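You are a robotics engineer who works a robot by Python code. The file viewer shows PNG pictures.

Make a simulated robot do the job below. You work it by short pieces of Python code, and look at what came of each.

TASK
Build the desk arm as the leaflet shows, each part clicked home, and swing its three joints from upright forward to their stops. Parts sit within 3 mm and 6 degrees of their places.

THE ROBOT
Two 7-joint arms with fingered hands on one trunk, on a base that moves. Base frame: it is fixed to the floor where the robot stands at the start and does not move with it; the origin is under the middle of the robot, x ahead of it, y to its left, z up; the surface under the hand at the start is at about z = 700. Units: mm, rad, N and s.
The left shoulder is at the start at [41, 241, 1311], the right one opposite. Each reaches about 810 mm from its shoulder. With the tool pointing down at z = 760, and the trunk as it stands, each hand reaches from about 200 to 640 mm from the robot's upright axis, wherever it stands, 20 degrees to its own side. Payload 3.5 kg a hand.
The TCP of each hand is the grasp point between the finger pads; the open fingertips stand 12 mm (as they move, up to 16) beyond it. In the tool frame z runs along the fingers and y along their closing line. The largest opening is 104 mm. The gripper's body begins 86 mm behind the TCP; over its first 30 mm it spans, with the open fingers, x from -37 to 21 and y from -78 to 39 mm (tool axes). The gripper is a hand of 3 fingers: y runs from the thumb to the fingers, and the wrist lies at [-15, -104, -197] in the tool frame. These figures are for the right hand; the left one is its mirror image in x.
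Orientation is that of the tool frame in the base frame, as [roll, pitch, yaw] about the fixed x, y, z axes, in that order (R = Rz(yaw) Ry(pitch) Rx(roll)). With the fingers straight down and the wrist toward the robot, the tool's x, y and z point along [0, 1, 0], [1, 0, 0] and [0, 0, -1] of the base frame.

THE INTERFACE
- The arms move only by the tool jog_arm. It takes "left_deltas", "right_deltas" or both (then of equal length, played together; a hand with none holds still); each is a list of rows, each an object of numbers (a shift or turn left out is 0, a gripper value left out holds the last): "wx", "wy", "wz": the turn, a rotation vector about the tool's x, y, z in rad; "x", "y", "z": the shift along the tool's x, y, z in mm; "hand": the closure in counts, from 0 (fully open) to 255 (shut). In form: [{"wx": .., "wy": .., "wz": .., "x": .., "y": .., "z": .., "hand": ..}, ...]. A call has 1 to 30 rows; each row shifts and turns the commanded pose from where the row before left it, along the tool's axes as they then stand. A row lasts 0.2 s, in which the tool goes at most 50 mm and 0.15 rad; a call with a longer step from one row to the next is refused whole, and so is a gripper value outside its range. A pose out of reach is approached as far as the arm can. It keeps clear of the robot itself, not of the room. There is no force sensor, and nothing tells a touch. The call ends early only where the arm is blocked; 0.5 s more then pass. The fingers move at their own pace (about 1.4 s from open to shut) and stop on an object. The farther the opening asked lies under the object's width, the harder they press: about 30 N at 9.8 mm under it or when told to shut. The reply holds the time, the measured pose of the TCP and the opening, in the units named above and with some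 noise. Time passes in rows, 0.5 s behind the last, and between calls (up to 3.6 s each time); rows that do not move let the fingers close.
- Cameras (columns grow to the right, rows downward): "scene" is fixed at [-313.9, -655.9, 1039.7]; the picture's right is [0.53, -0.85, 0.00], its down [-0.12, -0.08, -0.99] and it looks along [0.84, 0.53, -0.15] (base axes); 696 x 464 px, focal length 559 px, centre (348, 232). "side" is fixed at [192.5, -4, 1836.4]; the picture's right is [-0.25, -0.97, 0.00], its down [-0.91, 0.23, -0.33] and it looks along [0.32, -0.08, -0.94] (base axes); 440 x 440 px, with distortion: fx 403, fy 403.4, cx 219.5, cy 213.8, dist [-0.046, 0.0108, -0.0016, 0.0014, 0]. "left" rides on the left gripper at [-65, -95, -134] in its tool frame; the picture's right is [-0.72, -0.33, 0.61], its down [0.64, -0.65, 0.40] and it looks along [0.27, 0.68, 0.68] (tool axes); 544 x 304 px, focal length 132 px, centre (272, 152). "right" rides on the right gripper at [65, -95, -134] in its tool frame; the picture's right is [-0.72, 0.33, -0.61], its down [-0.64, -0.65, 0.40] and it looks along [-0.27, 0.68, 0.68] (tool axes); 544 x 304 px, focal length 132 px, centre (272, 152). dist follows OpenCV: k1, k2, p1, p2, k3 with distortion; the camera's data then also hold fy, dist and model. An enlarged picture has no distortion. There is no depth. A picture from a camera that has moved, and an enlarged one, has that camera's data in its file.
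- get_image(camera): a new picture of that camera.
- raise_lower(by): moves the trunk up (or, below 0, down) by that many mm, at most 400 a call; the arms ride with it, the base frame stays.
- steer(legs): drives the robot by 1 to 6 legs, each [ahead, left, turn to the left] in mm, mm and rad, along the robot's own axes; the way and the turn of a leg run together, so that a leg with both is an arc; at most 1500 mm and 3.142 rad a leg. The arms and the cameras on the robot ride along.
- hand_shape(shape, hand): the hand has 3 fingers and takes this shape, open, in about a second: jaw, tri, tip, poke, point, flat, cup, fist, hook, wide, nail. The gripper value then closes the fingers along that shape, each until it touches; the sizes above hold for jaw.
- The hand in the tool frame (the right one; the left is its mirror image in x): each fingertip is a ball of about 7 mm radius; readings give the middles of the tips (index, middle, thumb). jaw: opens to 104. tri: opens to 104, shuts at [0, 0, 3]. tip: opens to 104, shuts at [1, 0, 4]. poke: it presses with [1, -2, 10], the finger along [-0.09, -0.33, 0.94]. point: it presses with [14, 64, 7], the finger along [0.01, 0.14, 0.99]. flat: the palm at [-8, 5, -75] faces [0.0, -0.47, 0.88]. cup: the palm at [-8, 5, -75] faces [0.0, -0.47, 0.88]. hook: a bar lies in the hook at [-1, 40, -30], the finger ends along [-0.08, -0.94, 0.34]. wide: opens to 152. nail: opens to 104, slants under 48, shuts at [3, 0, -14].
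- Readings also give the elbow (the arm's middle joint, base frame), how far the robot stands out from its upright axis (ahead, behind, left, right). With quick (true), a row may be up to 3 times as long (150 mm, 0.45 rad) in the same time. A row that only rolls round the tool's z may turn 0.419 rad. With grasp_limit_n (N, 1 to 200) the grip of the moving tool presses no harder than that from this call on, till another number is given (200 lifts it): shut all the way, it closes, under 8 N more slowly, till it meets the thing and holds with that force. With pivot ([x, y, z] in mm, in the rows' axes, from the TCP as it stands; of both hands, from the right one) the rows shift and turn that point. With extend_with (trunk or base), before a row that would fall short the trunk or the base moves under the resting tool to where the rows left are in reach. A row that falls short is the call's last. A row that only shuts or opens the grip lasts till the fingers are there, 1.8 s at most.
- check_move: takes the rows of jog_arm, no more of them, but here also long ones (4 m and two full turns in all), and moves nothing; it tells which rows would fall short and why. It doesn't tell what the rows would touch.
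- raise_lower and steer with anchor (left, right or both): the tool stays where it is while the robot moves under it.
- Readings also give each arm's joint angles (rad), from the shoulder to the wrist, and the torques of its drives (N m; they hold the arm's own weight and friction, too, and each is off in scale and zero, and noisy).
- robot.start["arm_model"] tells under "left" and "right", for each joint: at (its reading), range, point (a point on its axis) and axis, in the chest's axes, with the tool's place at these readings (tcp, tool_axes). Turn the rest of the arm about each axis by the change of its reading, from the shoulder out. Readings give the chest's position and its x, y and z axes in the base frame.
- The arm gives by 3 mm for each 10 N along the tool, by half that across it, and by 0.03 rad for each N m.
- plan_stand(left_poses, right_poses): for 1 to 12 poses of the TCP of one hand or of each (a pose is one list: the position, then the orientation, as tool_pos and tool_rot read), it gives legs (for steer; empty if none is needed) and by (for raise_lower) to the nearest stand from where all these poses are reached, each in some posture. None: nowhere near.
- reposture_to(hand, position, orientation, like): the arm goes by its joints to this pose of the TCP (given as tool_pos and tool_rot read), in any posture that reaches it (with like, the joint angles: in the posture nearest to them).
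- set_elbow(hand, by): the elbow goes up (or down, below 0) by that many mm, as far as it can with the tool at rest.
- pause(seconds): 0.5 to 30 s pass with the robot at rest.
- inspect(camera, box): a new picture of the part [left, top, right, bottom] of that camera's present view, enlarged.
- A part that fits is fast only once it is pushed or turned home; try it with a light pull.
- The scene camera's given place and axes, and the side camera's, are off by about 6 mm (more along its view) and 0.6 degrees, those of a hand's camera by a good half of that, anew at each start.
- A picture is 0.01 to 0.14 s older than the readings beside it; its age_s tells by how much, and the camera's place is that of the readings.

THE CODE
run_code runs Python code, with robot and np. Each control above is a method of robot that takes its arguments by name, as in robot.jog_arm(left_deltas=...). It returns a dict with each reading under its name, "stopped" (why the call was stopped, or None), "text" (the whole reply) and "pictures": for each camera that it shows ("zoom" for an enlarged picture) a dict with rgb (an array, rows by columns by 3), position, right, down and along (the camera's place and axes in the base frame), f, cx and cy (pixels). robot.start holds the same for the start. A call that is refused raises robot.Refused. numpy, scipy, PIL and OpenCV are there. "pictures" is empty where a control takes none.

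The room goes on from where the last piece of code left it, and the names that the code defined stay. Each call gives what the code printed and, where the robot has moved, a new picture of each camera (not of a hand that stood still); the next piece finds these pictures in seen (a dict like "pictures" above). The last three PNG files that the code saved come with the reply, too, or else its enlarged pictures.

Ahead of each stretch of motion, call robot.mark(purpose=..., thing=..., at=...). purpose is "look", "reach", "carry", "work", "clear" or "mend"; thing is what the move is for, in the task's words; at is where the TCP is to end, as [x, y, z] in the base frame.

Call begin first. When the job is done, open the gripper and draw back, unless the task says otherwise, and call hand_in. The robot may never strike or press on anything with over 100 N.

Request:
begin()

```text
The code runs in /workdir/runs/start0.
time: 0.0
left_tool_pos: [420.0, 248.5, 1051.6]
left_tool_rot: [-3.141, 0.0, 1.57]
left_width: 103.8
left_shape: jaw
left_fingertips: [[-6.0, 58.3, 3.0], [10.7, 59.0, 4.0], [0.1, -59.3, 2.4]]
left_joint angles: [0.328, 0.393, -0.119, 2.327, 0.33, -1.868, 0.367]
left_joint torques: [6.82, 2.85, 1.44, 3.68, -0.17, 0.74, 0.07]
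left_elbow: [143.2, 353.9, 1049.3]
right_tool_pos: [398.2, -98.7, 1058.2]
right_tool_rot: [3.141, 0.0, 1.57]
right_width: 104.0
right_shape: jaw
right_fingertips: [[6.5, 57.9, 2.9], [-10.8, 59.0, 4.1], [0.3, -58.9, 1.7]]
right_joint angles: [0.333, -0.105, -0.459, 2.313, -0.278, -2.004, 0.283]
right_joint torques: [6.23, -2.52, 0.28, 3.51, -0.05, 0.36, 0.0]
right_elbow: [145.9, -196.1, 1027.5]
trunk travel left (down, up): [-406.0, 348.0]
robot x, y, heading: [1.6, -0.2, 0.001]
stands out: [497.0, 240.0, 418.0, 298.0]
chest position: [21.2, 0.2, 1312.0]
chest axes: [[0.9983, 0.0, -0.0584], [0.0, 1.0, 0.0], [0.0584, 0.0, 0.9983]]
at 0 s; pictures: scene, right, left, side
```

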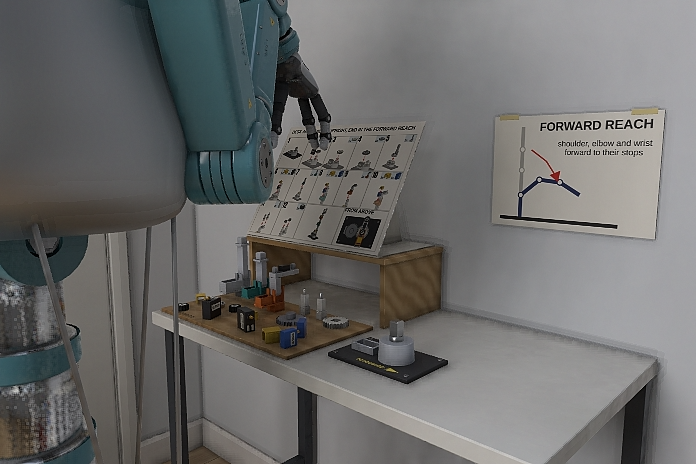

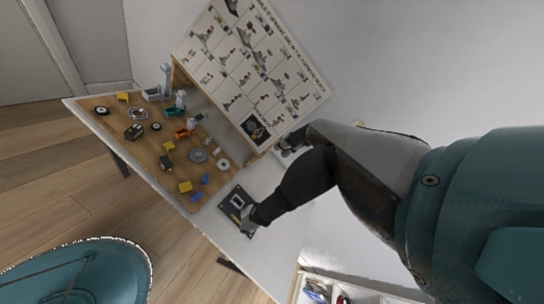

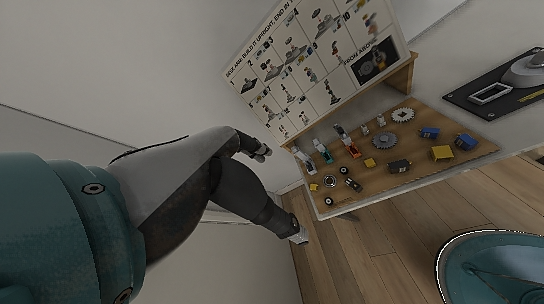

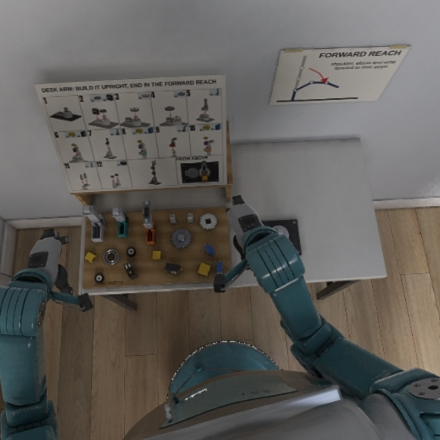

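```python
import numpy as np, cv2
from PIL import Image
print(robot.start.keys())
print(robot.start['arm_model'])
r=robot.inspect(camera='side', box=[30,70,235,200])
print(r['text'])
z=r['pictures']['zoom']; print({k:(v if k!='rgb' else v.shape) for k,v in z.items()})
r=robot.inspect(camera='side', box=[70,190,240,300])
r=robot.inspect(camera='scene', box=[240,110,440,260])
```

```text
dict_keys(['stopped', 'text', 'time', 'left_tool_pos', 'left_tool_rot', 'left_width', 'left_shape', 'left_fingertips', 'left_joint angles', 'left_joint torques', 'left_elbow', 'right_tool_pos', 'right_tool_rot', 'right_width', 'right_shape', 'right_fingertips', 'right_joint angles', 'right_joint torques', 'right_elbow', 'trunk travel left (down, up)', 'robot x, y, heading', 'stands out', 'chest position', 'chest axes', 'pictures', 'arm_model'])
{'left': {'at': [0.32742, 0.39305, -0.11921, 2.32722, 0.33022, -1.8682, 0.36652], 'range': [[-1.15192, 2.96706], [-0.40143, 2.56563], [-2.56563, 2.56563], [0.03491, 2.51327], [-2.86234, 2.86234], [-2.00713, 2.00713], [-3.00197, 3.00197]], 'point': [[20.0, 173.5, 0.0], [20.0, 240.5, 0.0], [46.9, 275.2, -79.1], [137.1, 352.9, -255.9], [205.8, 328.2, -197.3], [298.6, 263.3, -45.6], [334.2, 263.3, -87.5]], 'axis': [[0.0, -1.0, 0.0], [0.9469, 0.0, 0.3217], [-0.2971, -0.383, 0.8746], [0.0098, -0.9172, -0.3983], [-0.4905, 0.3427, -0.8012], [-0.2732, -0.9335, -0.2321], [-0.6475, 0.0001, 0.7621]], 'slides': [False, False, False, False, False, False, False], 'tcp': [414.4, 248.2, -236.4], 'tool_axes': [[0.0001, 1.0, 0.0], [0.9983, -0.0001, 0.0585], [0.0585, 0.0, -0.9983]]}, 'right': {'at': [0.33388, -0.10559, -0.45989, 2.31256, -0.27681, -2.00364, 0.28344], 'range': [[-1.15192, 2.96706], [-0.40143, 2.56563], [-2.56563, 2.56563], [0.03491, 2.51327], [-2.86234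, 2.86234], [-2.00713, 2.00713], [-3.00197, 3.00197]], 'point': [[20.0, -173.5, 0.0], [20.0, -240.5, 0.0], [49.5, -231.0, -85.0], [142.2, -196.1, -273.7], [200.2, -162.6, -208.3], [274.6, -114.5, -40.9], [310.2, -114.5, -82.9]], 'axis': [[0.0, -1.0, 0.0], [-0.9448, 0.0, -0.3277], [0.3259, 0.1053, -0.9395], [0.4502, -0.8912, 0.0562], [0.3927, 0.2542, 0.8838], [0.2139, -0.9599, 0.181], [0.6473, 0.0004, -0.7623]], 'slides': [False, False, False, False, False, False, False], 'tcp': [390.3, -99.3, -231.8], 'tool_axes': [[-0.0007, 1.0, 0.0], [0.9983, 0.0007, 0.0582], [0.0582, 0.0, -0.9983]]}}
2.11 times; it has an f, cx and cy of its own
{'position': array([ 192.5,   -4. , 1836.4]), 'right': array([-0.2486, -0.9686,  0.    ]), 'down': array([-0.9139,  0.2346, -0.3314]), 'along': array([ 0.321 , -0.0824, -0.9435]), 'f': 851.9, 'cx': 407.1, 'cy': 388.5, 'age_s': 0.113, 'rgb': (440, 440, 3)}
at 0 s; pictures: 002_zoom.png, 003_zoom.png, 004_zoom.png
```

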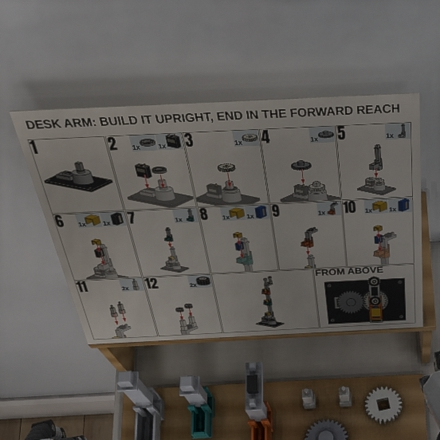

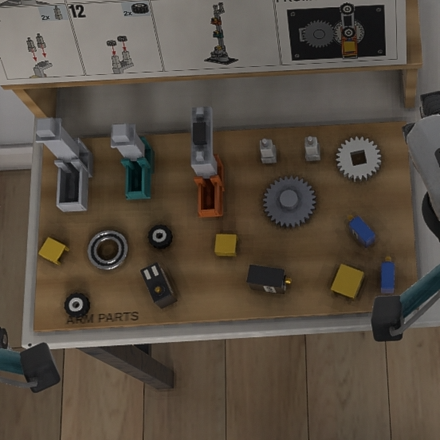

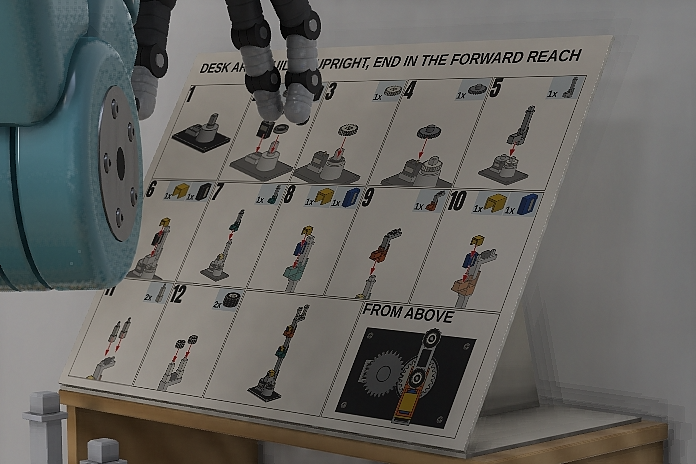

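```python
def zoom(cam, box, name=None, up=1):
    r=robot.inspect(camera=cam, box=[int(b) for b in box])
    z=r['pictures']['zoom']
    if name:
        im=z['rgb']
        if up!=1: im=cv2.resize(im,None,fx=up,fy=up,interpolation=cv2.INTER_CUBIC)
        Image.fromarray(im).save(name)
    return z
a=zoom('scene',[280,128,380,190],'a.png',2)
b=zoom('scene',[335,128,425,190],'b.png',2)
c=zoom('scene',[262,162,362,224],'c.png',2)
```

```text
at 0 s; pictures: a.png, b.png, c.png
```

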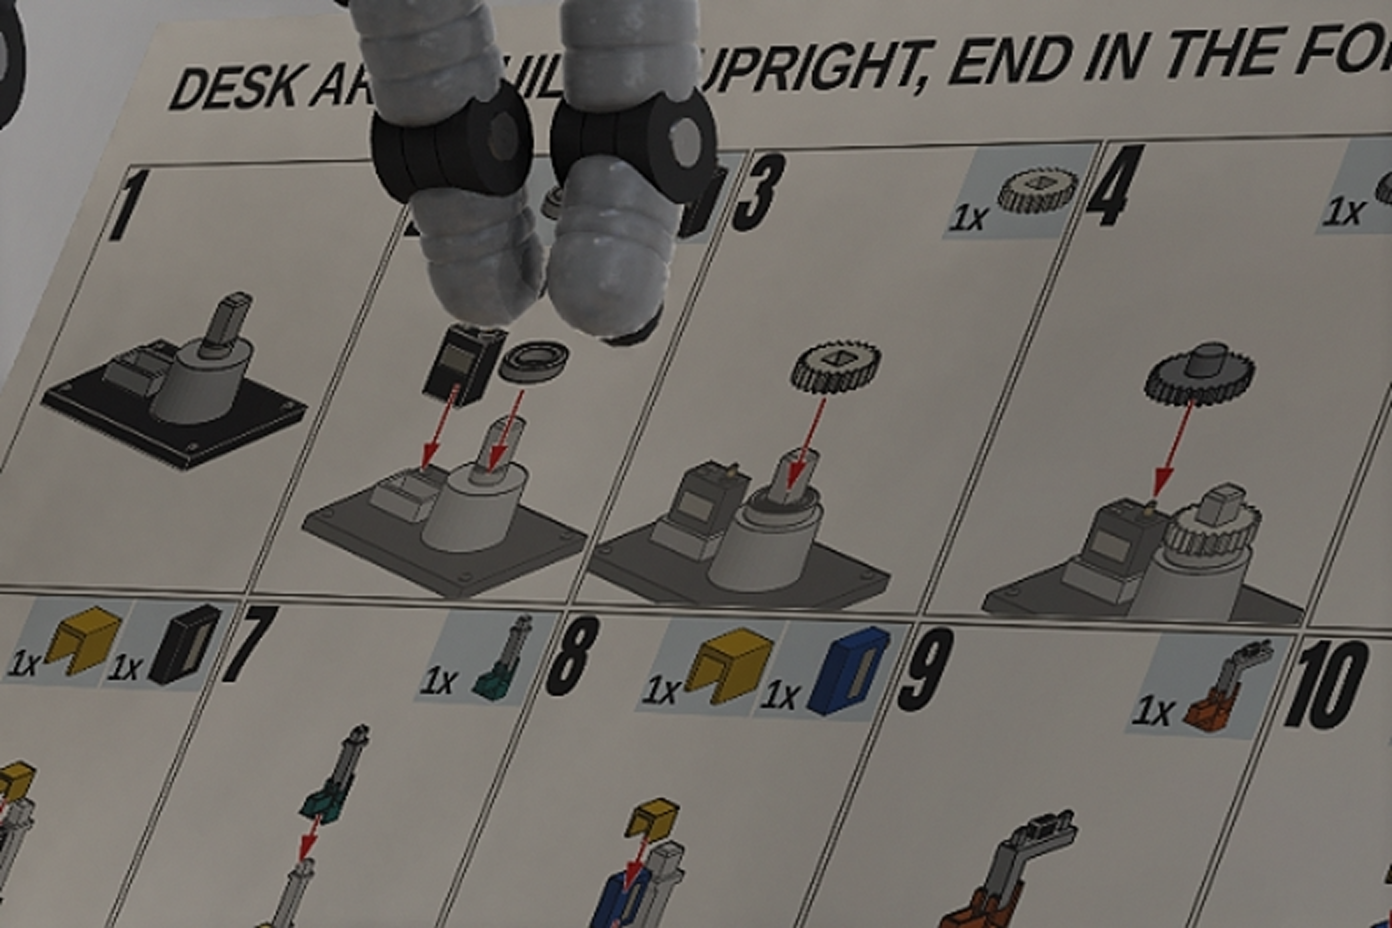

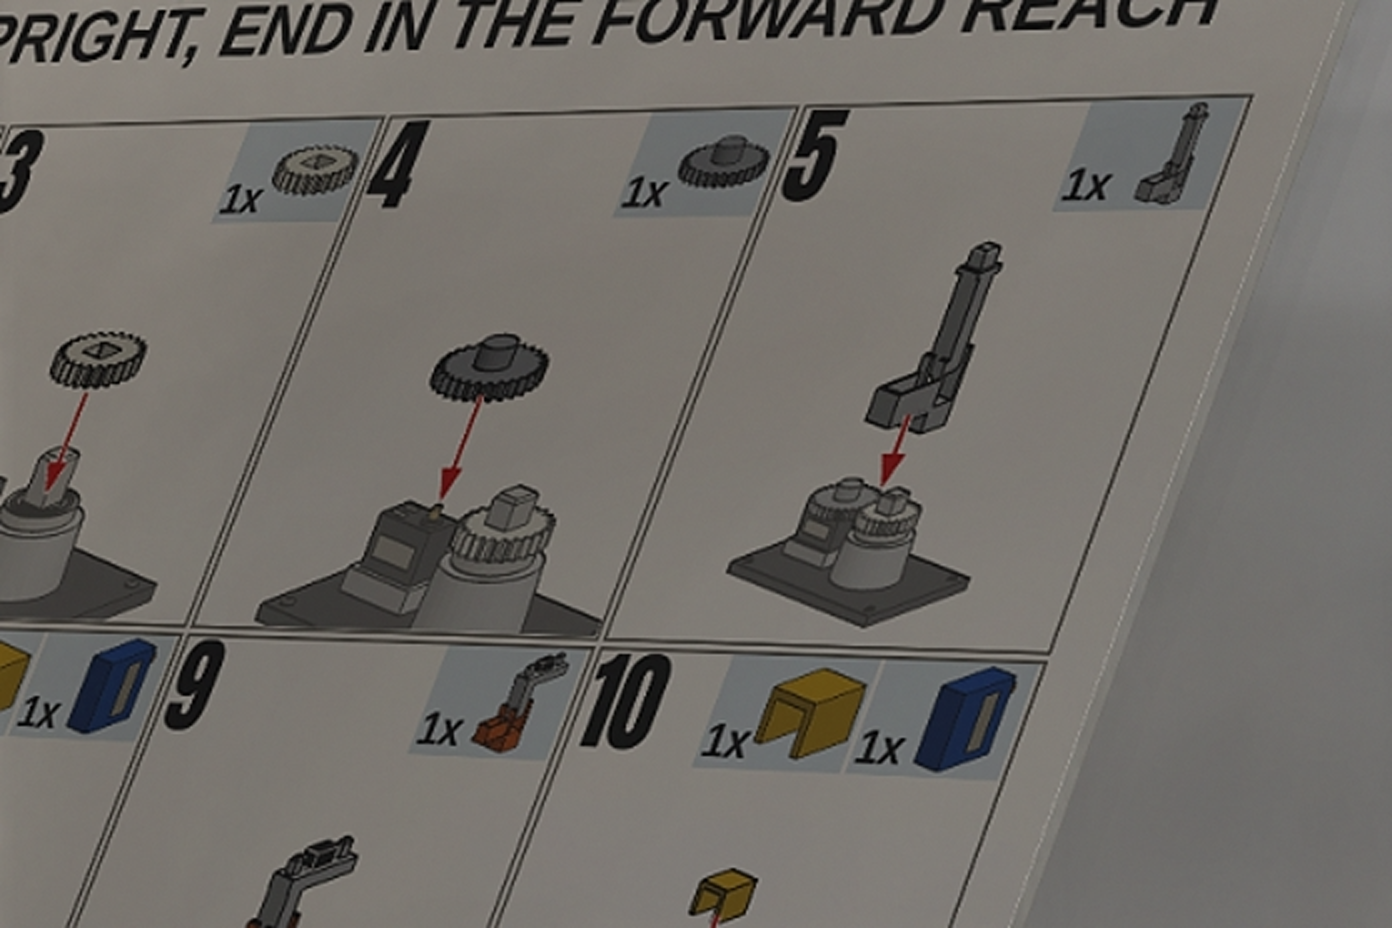

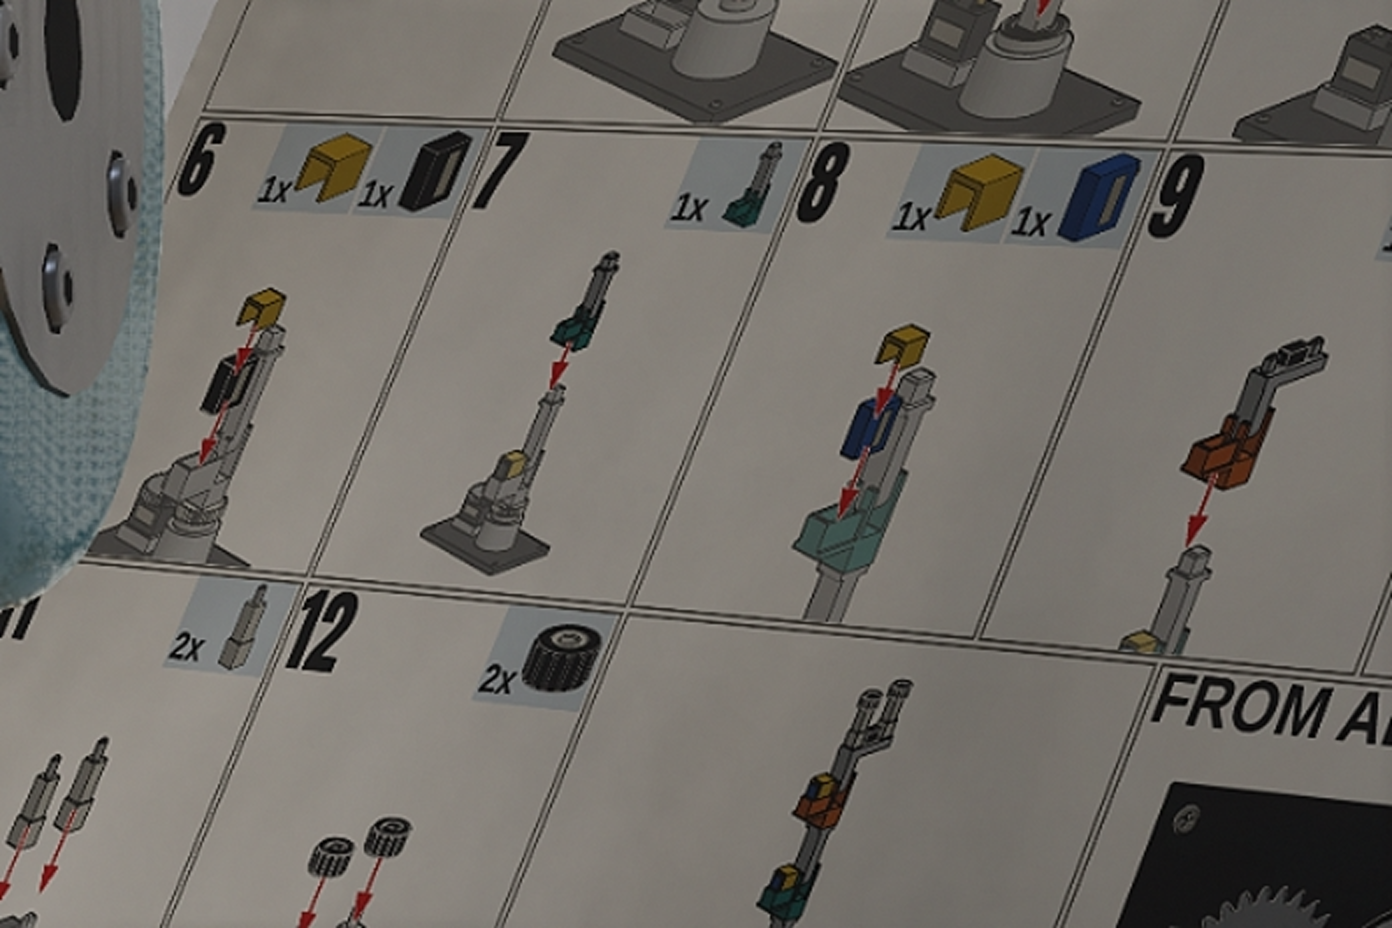

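```python
a=zoom('scene',[325,165,415,225],'a.png',2)
b=zoom('scene',[250,195,340,255],'b.png',2)
c=zoom('scene',[320,200,400,253],'c.png',2)
```

```text
at 0 s; pictures: a.png, b.png, c.png
```

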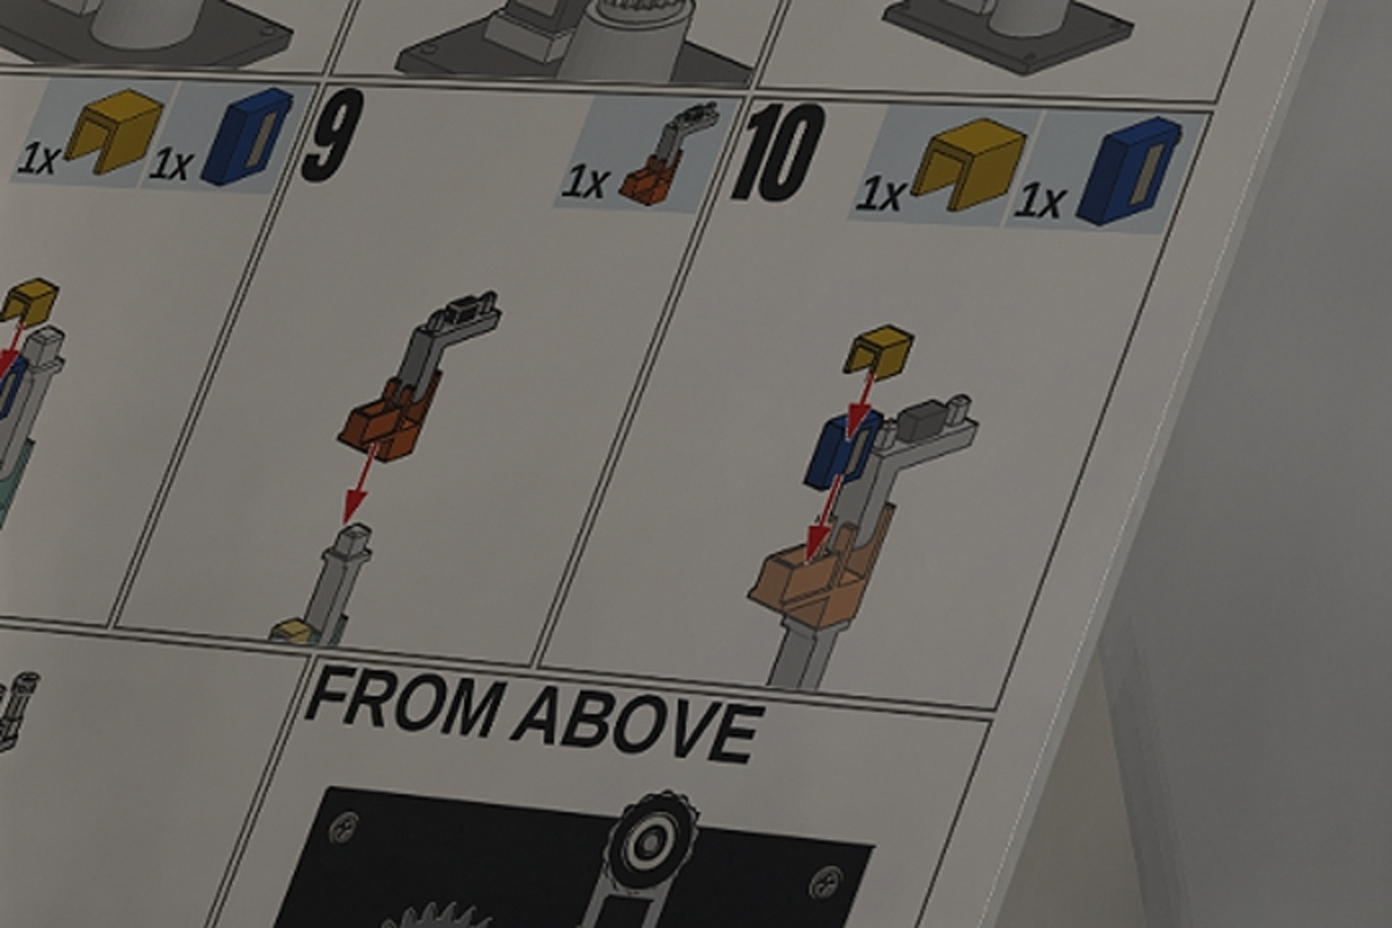

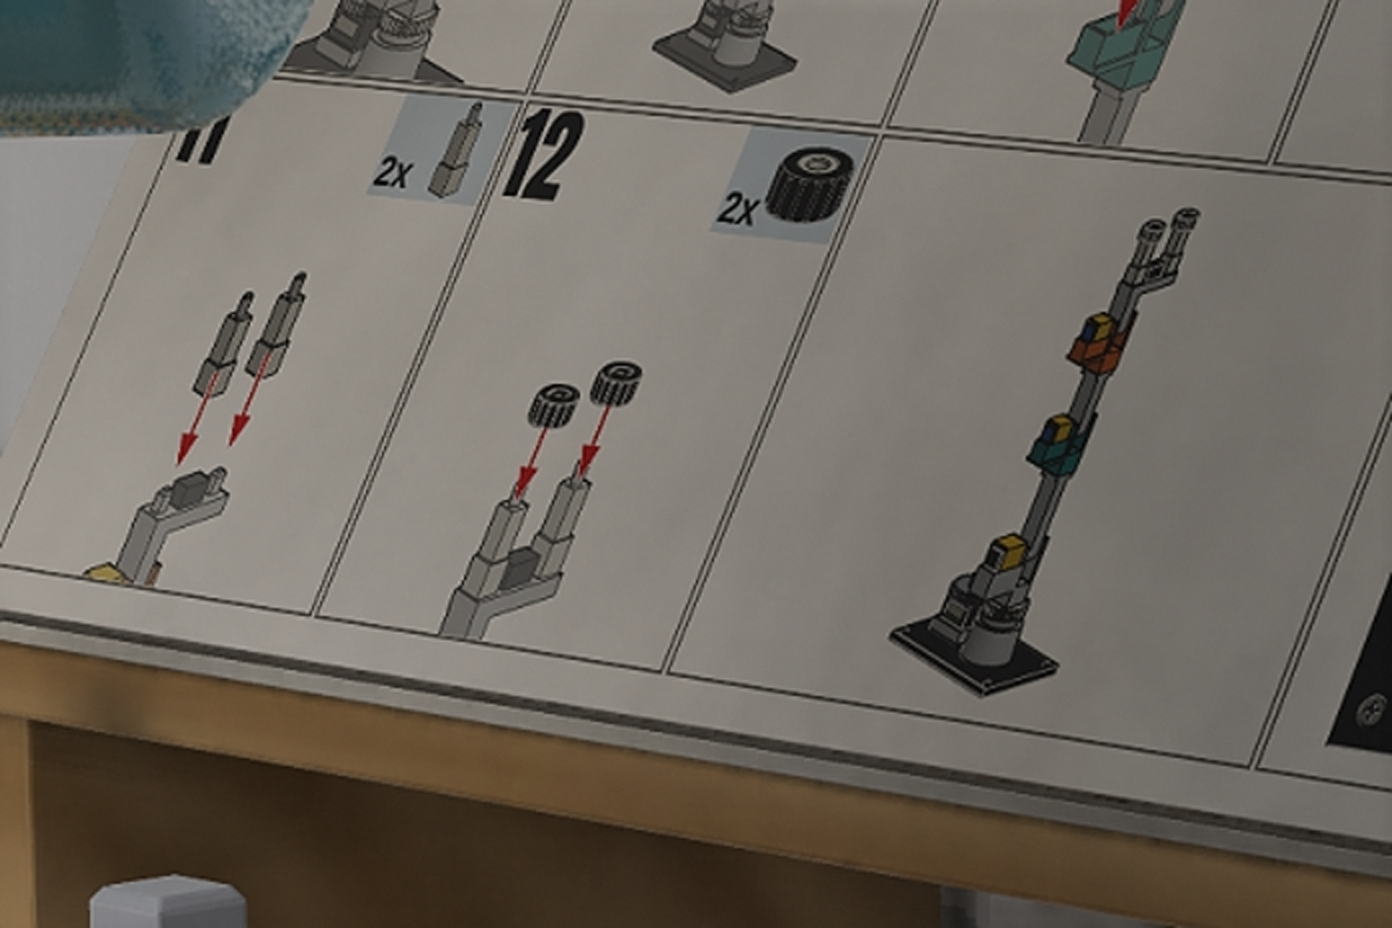

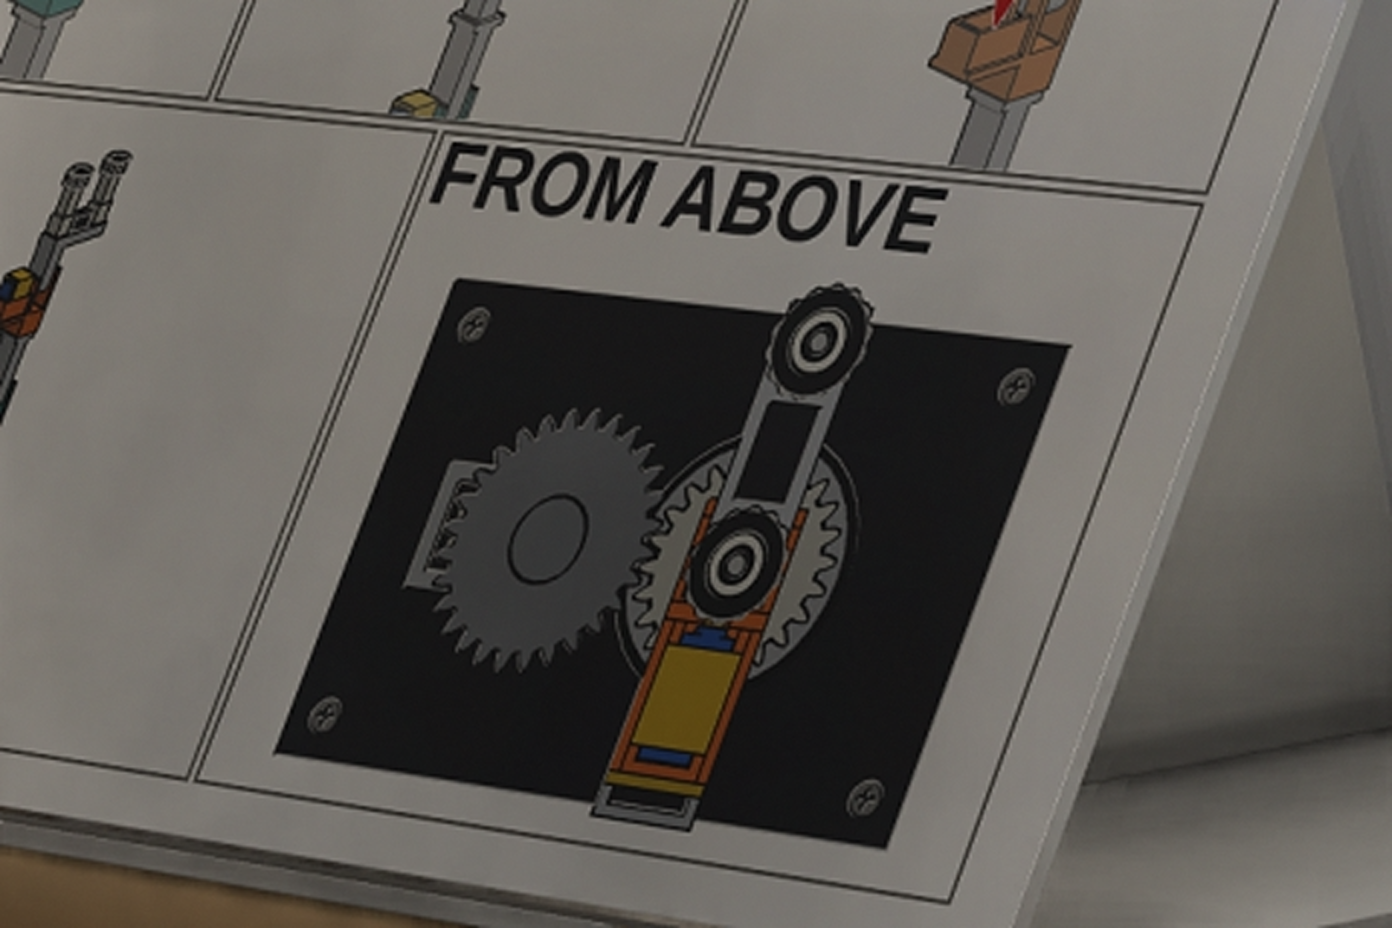

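```python
a=zoom('scene',[165,230,290,345],'a.png',2)
b=zoom('scene',[245,265,365,360],'b.png',2)
c=zoom('scene',[325,305,455,392],'c.png',2)
```

```text
at 0 s; pictures: a.png, b.png, c.png
```

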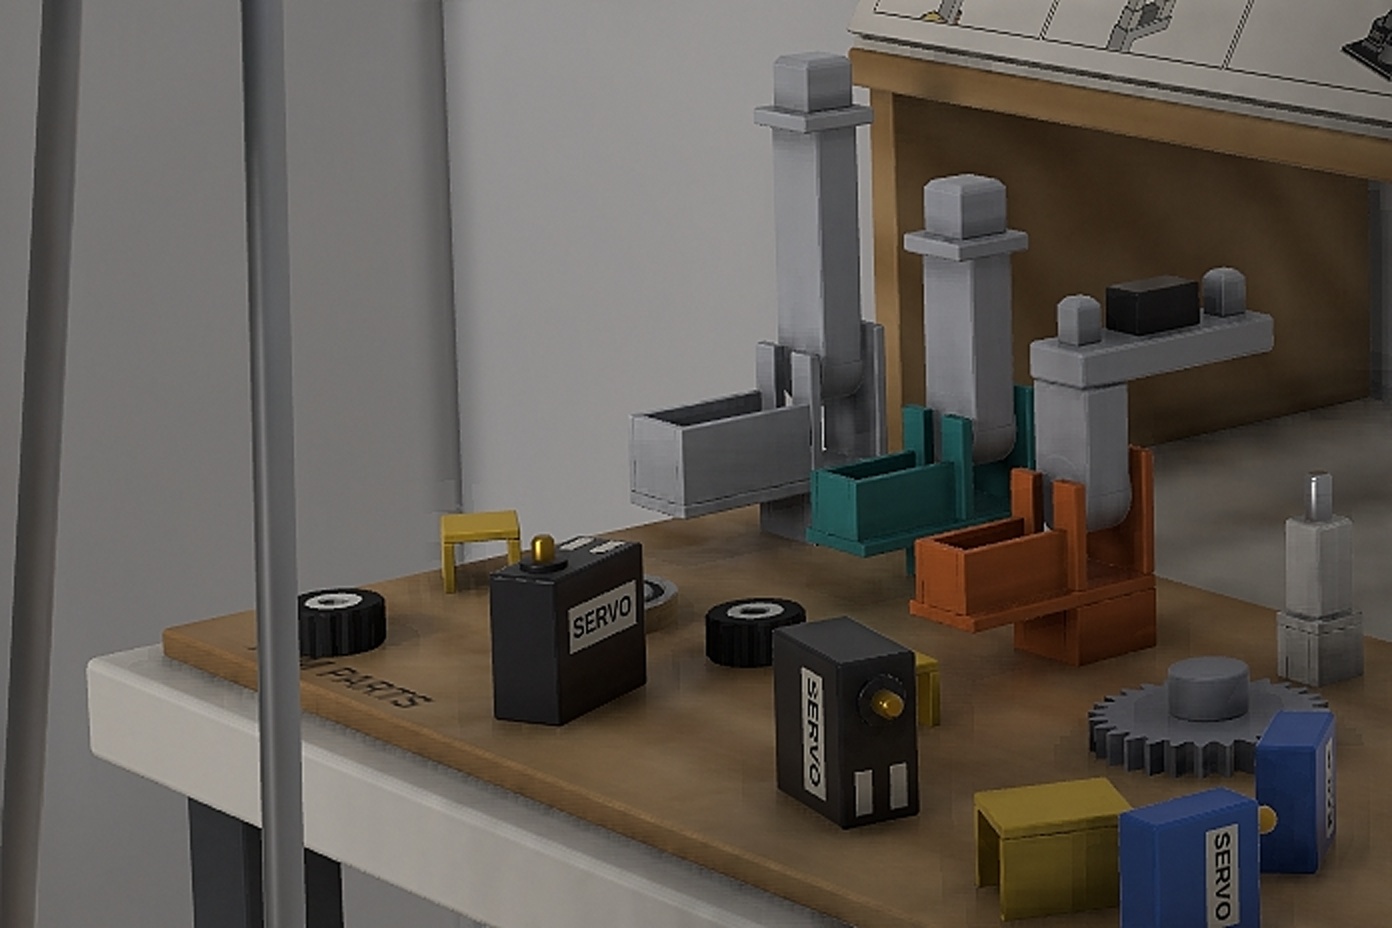

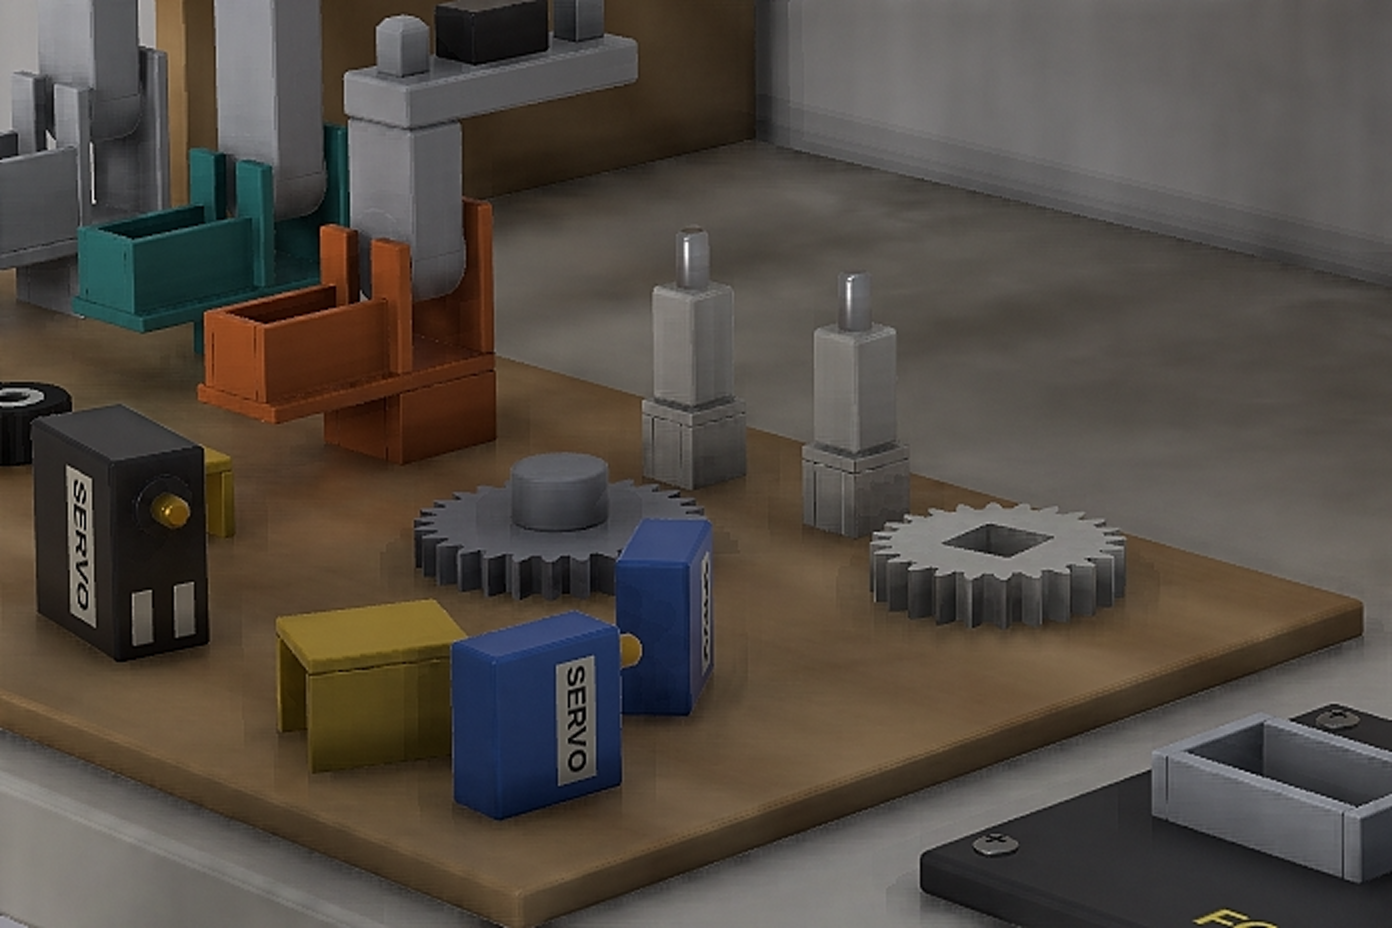

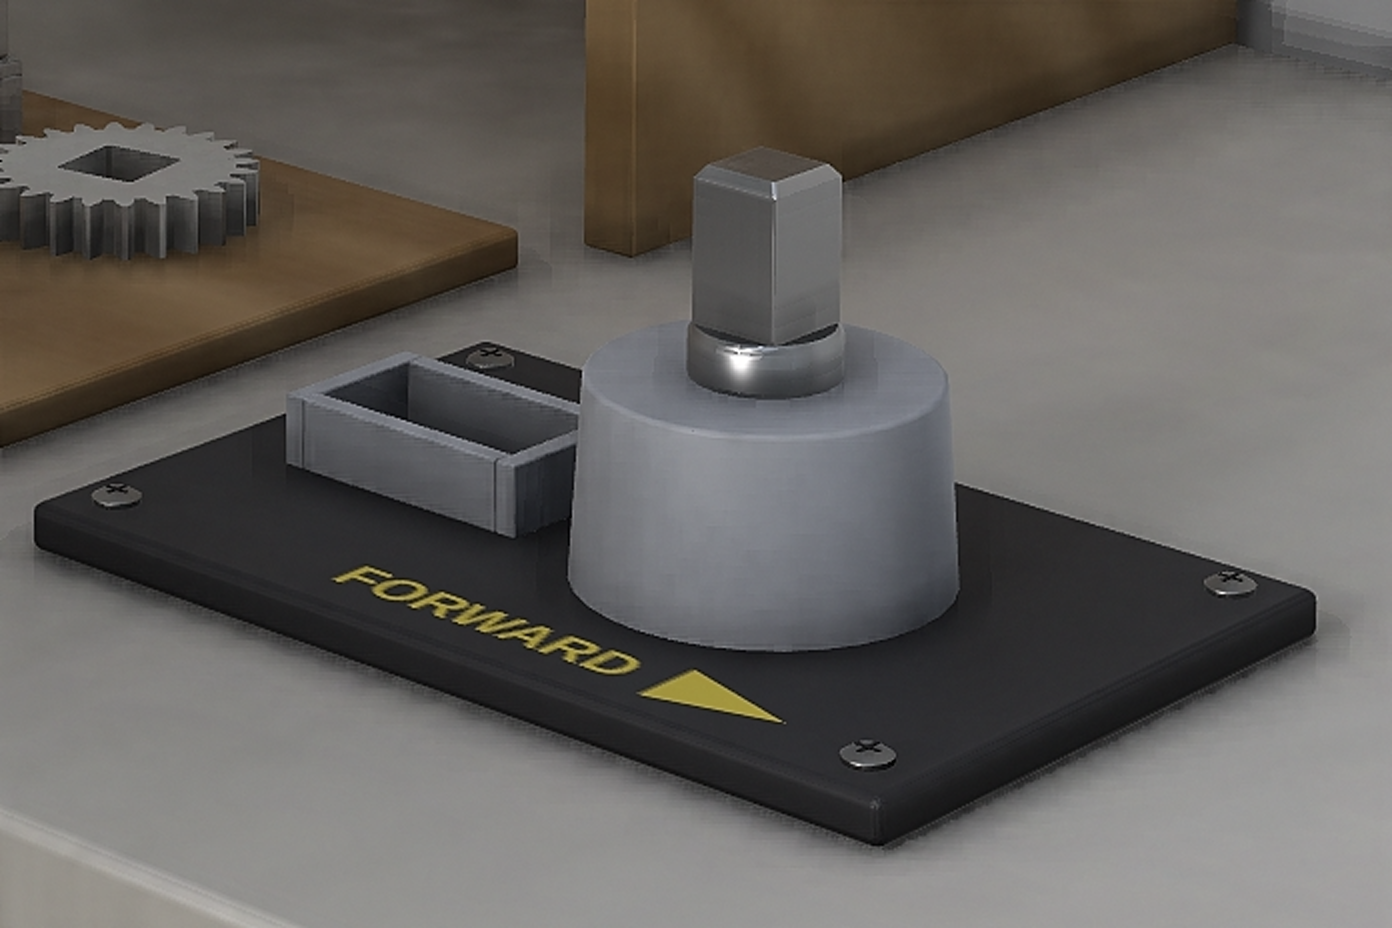

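```python
a=zoom('side',[78,198,168,288],'a.png',2.5)
b=zoom('side',[150,200,240,290],'b.png',2.5)
c=zoom('side',[225,195,315,285],'c.png',2.5)
```

```text
at 0 s; pictures: a.png, b.png, c.png
```

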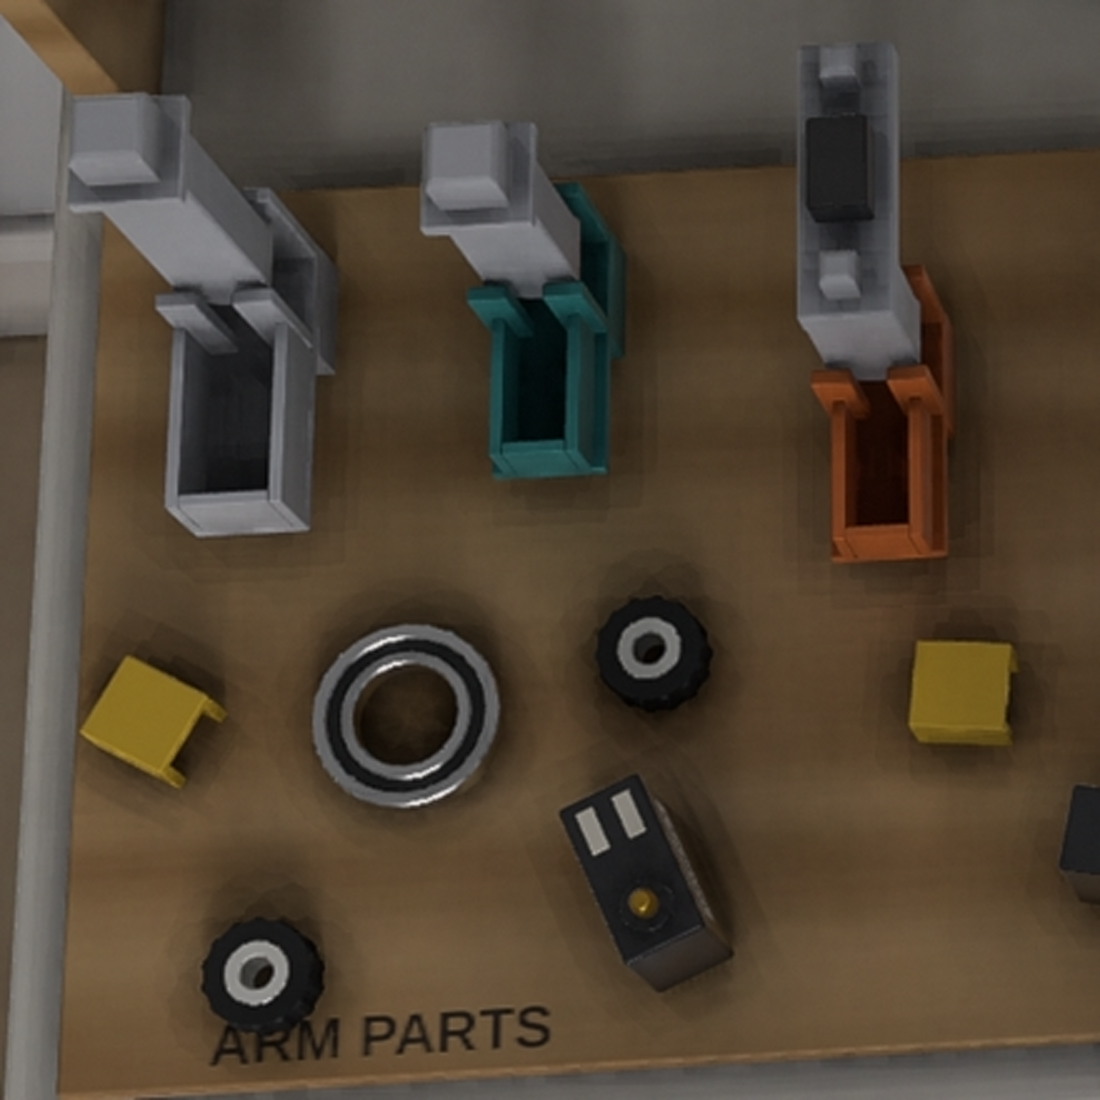

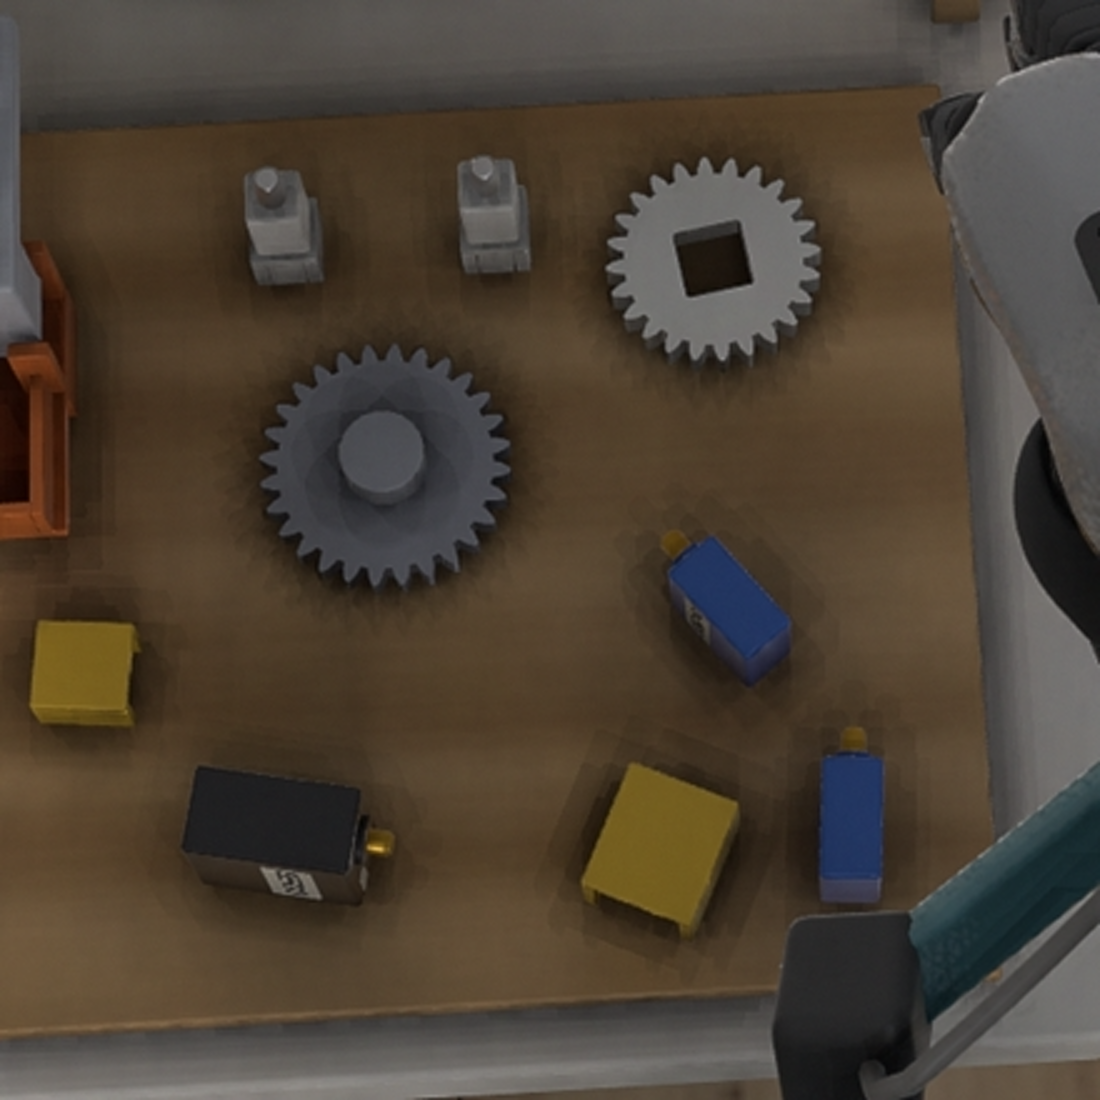

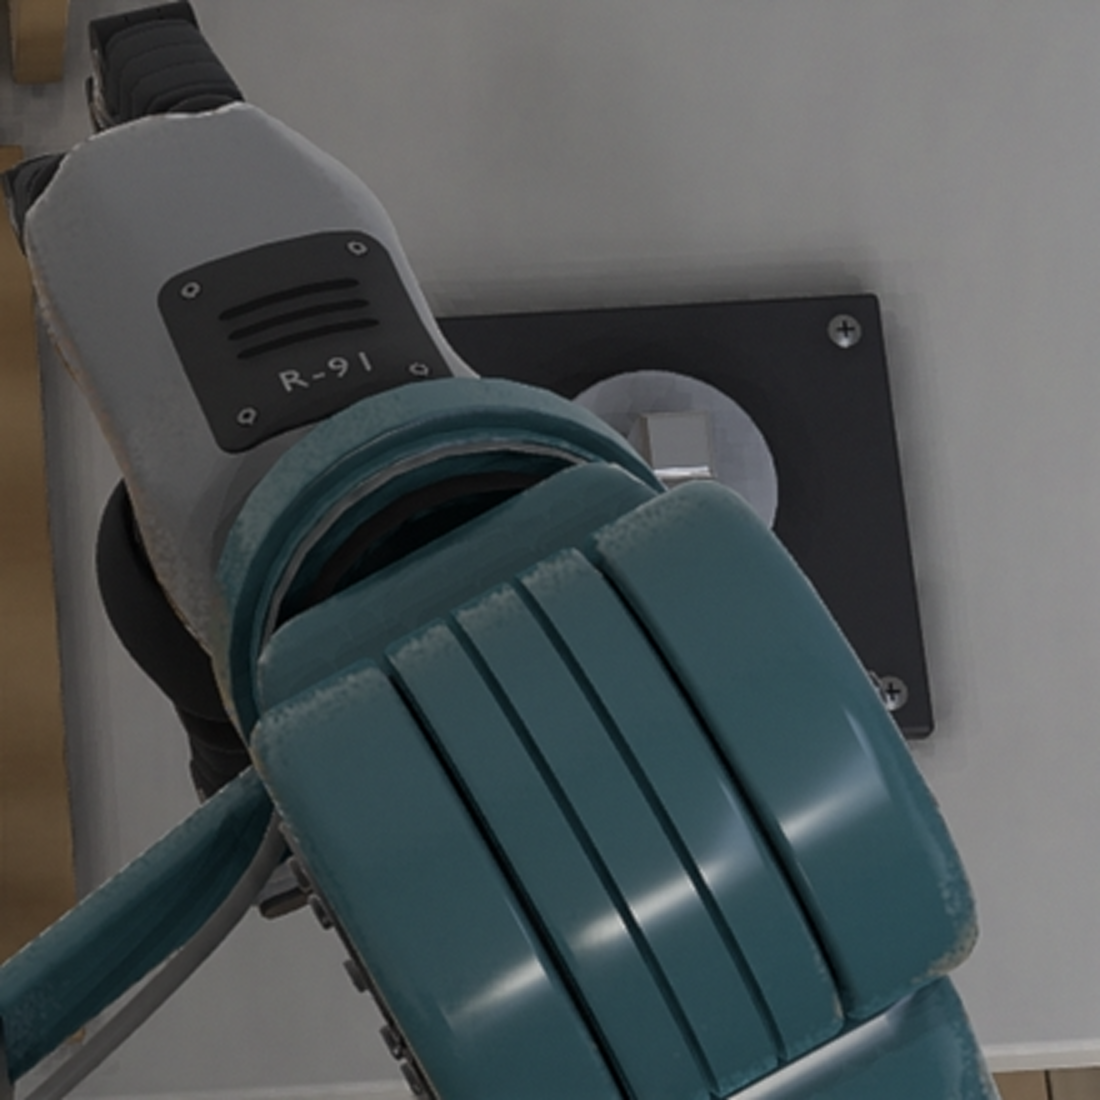

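```python
import time
t=time.time()
r=robot.get_image(camera='right'); print(r['text']); print(r.keys()); print(time.time()-t)
P=[]
for i in range(8):
    r=robot.get_image(camera='right'); p=r['pictures']['right']
    P.append(np.r_[p['position'],p['along'],p['right']])
P=np.array(P); print(P.mean(0),P.std(0))
for k,v in robot.start['pictures'].items(): print(k,{a:b for a,b in v.items() if a!='rgb'})
t=time.time()
a=zoom('right',[150,120,280,240],'a.png',2)
print(time.time()-t, {x:y for x,y in a.items() if x!='rgb'}, a['rgb'].shape)
b=zoom('left',[300,100,430,220],'b.png',2)
c=zoom('left',[420,50,544,170],'c.png',2)
import os; print(os.cpu_count(), cv2.__version__)
```

```text
taken
dict_keys(['stopped', 'text', 'taken', 'pictures'])
0.7562549114227295
[ 3.0220e+02 -3.4400e+01  1.1906e+03  6.8390e-01 -2.6810e-01 -6.7850e-01
  3.2690e-01 -7.1900e-01  6.1330e-01] [0.00000000e+00 0.00000000e+00 2.27373675e-13 0.00000000e+00
 0.00000000e+00 1.11022302e-16 0.00000000e+00 1.11022302e-16
 1.11022302e-16]
scene {'position': array([-313.9, -655.9, 1039.7]), 'right': array([ 0.5325, -0.8464,  0.    ]), 'down': array([-0.1234, -0.0776, -0.9893]), 'along': array([ 0.8374,  0.5268, -0.1458]), 'f': 558.9, 'cx': 348.0, 'cy': 232.0, 'age_s': 0.093}
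right {'position': array([ 302.2,  -34.4, 1190.6]), 'right': array([ 0.3269, -0.719 ,  0.6133]), 'down': array([-0.6523, -0.6412, -0.4041]), 'along': array([ 0.6839, -0.2681, -0.6785]), 'f': 131.5, 'cx': 272.0, 'cy': 152.0, 'age_s': 0.089}
left {'position': array([ 328.2,  183.5, 1185.1]), 'right': array([-0.3269, -0.718 , -0.6144]), 'down': array([-0.6519,  0.642 , -0.4036]), 'along': array([ 0.6842,  0.2686, -0.6779]), 'f': 131.5, 'cx': 272.0, 'cy': 152.0, 'age_s': 0.087}
side {'position': array([ 192.5,   -4. , 1836.4]), 'right': array([-0.2486, -0.9686,  0.    ]), 'down': array([-0.9139,  0.2346, -0.3314]), 'along': array([ 0.321 , -0.0824, -0.9435]), 'f': 403.0, 'cx': 219.5, 'cy': 213.8, 'fy': 403.4, 'dist': array([-0.046 ,  0.0108, -0.0016,  0.0014,  0.    ]), 'model': 'radial', 'age_s': 0.113}
0.9039721488952637 {'position': array([ 302.2,  -34.4, 1190.6]), 'right': array([ 0.3269, -0.719 ,  0.6133]), 'down': array([-0.6523, -0.6412, -0.4041]), 'along': array([ 0.6839, -0.2681, -0.6785]), 'f': 333.0, 'cx': 416.4, 'cy': 81.1, 'age_s': 0.089} (304, 544, 3)
2 4.12.0
at 0 s; pictures: a.png, b.png, c.png
```

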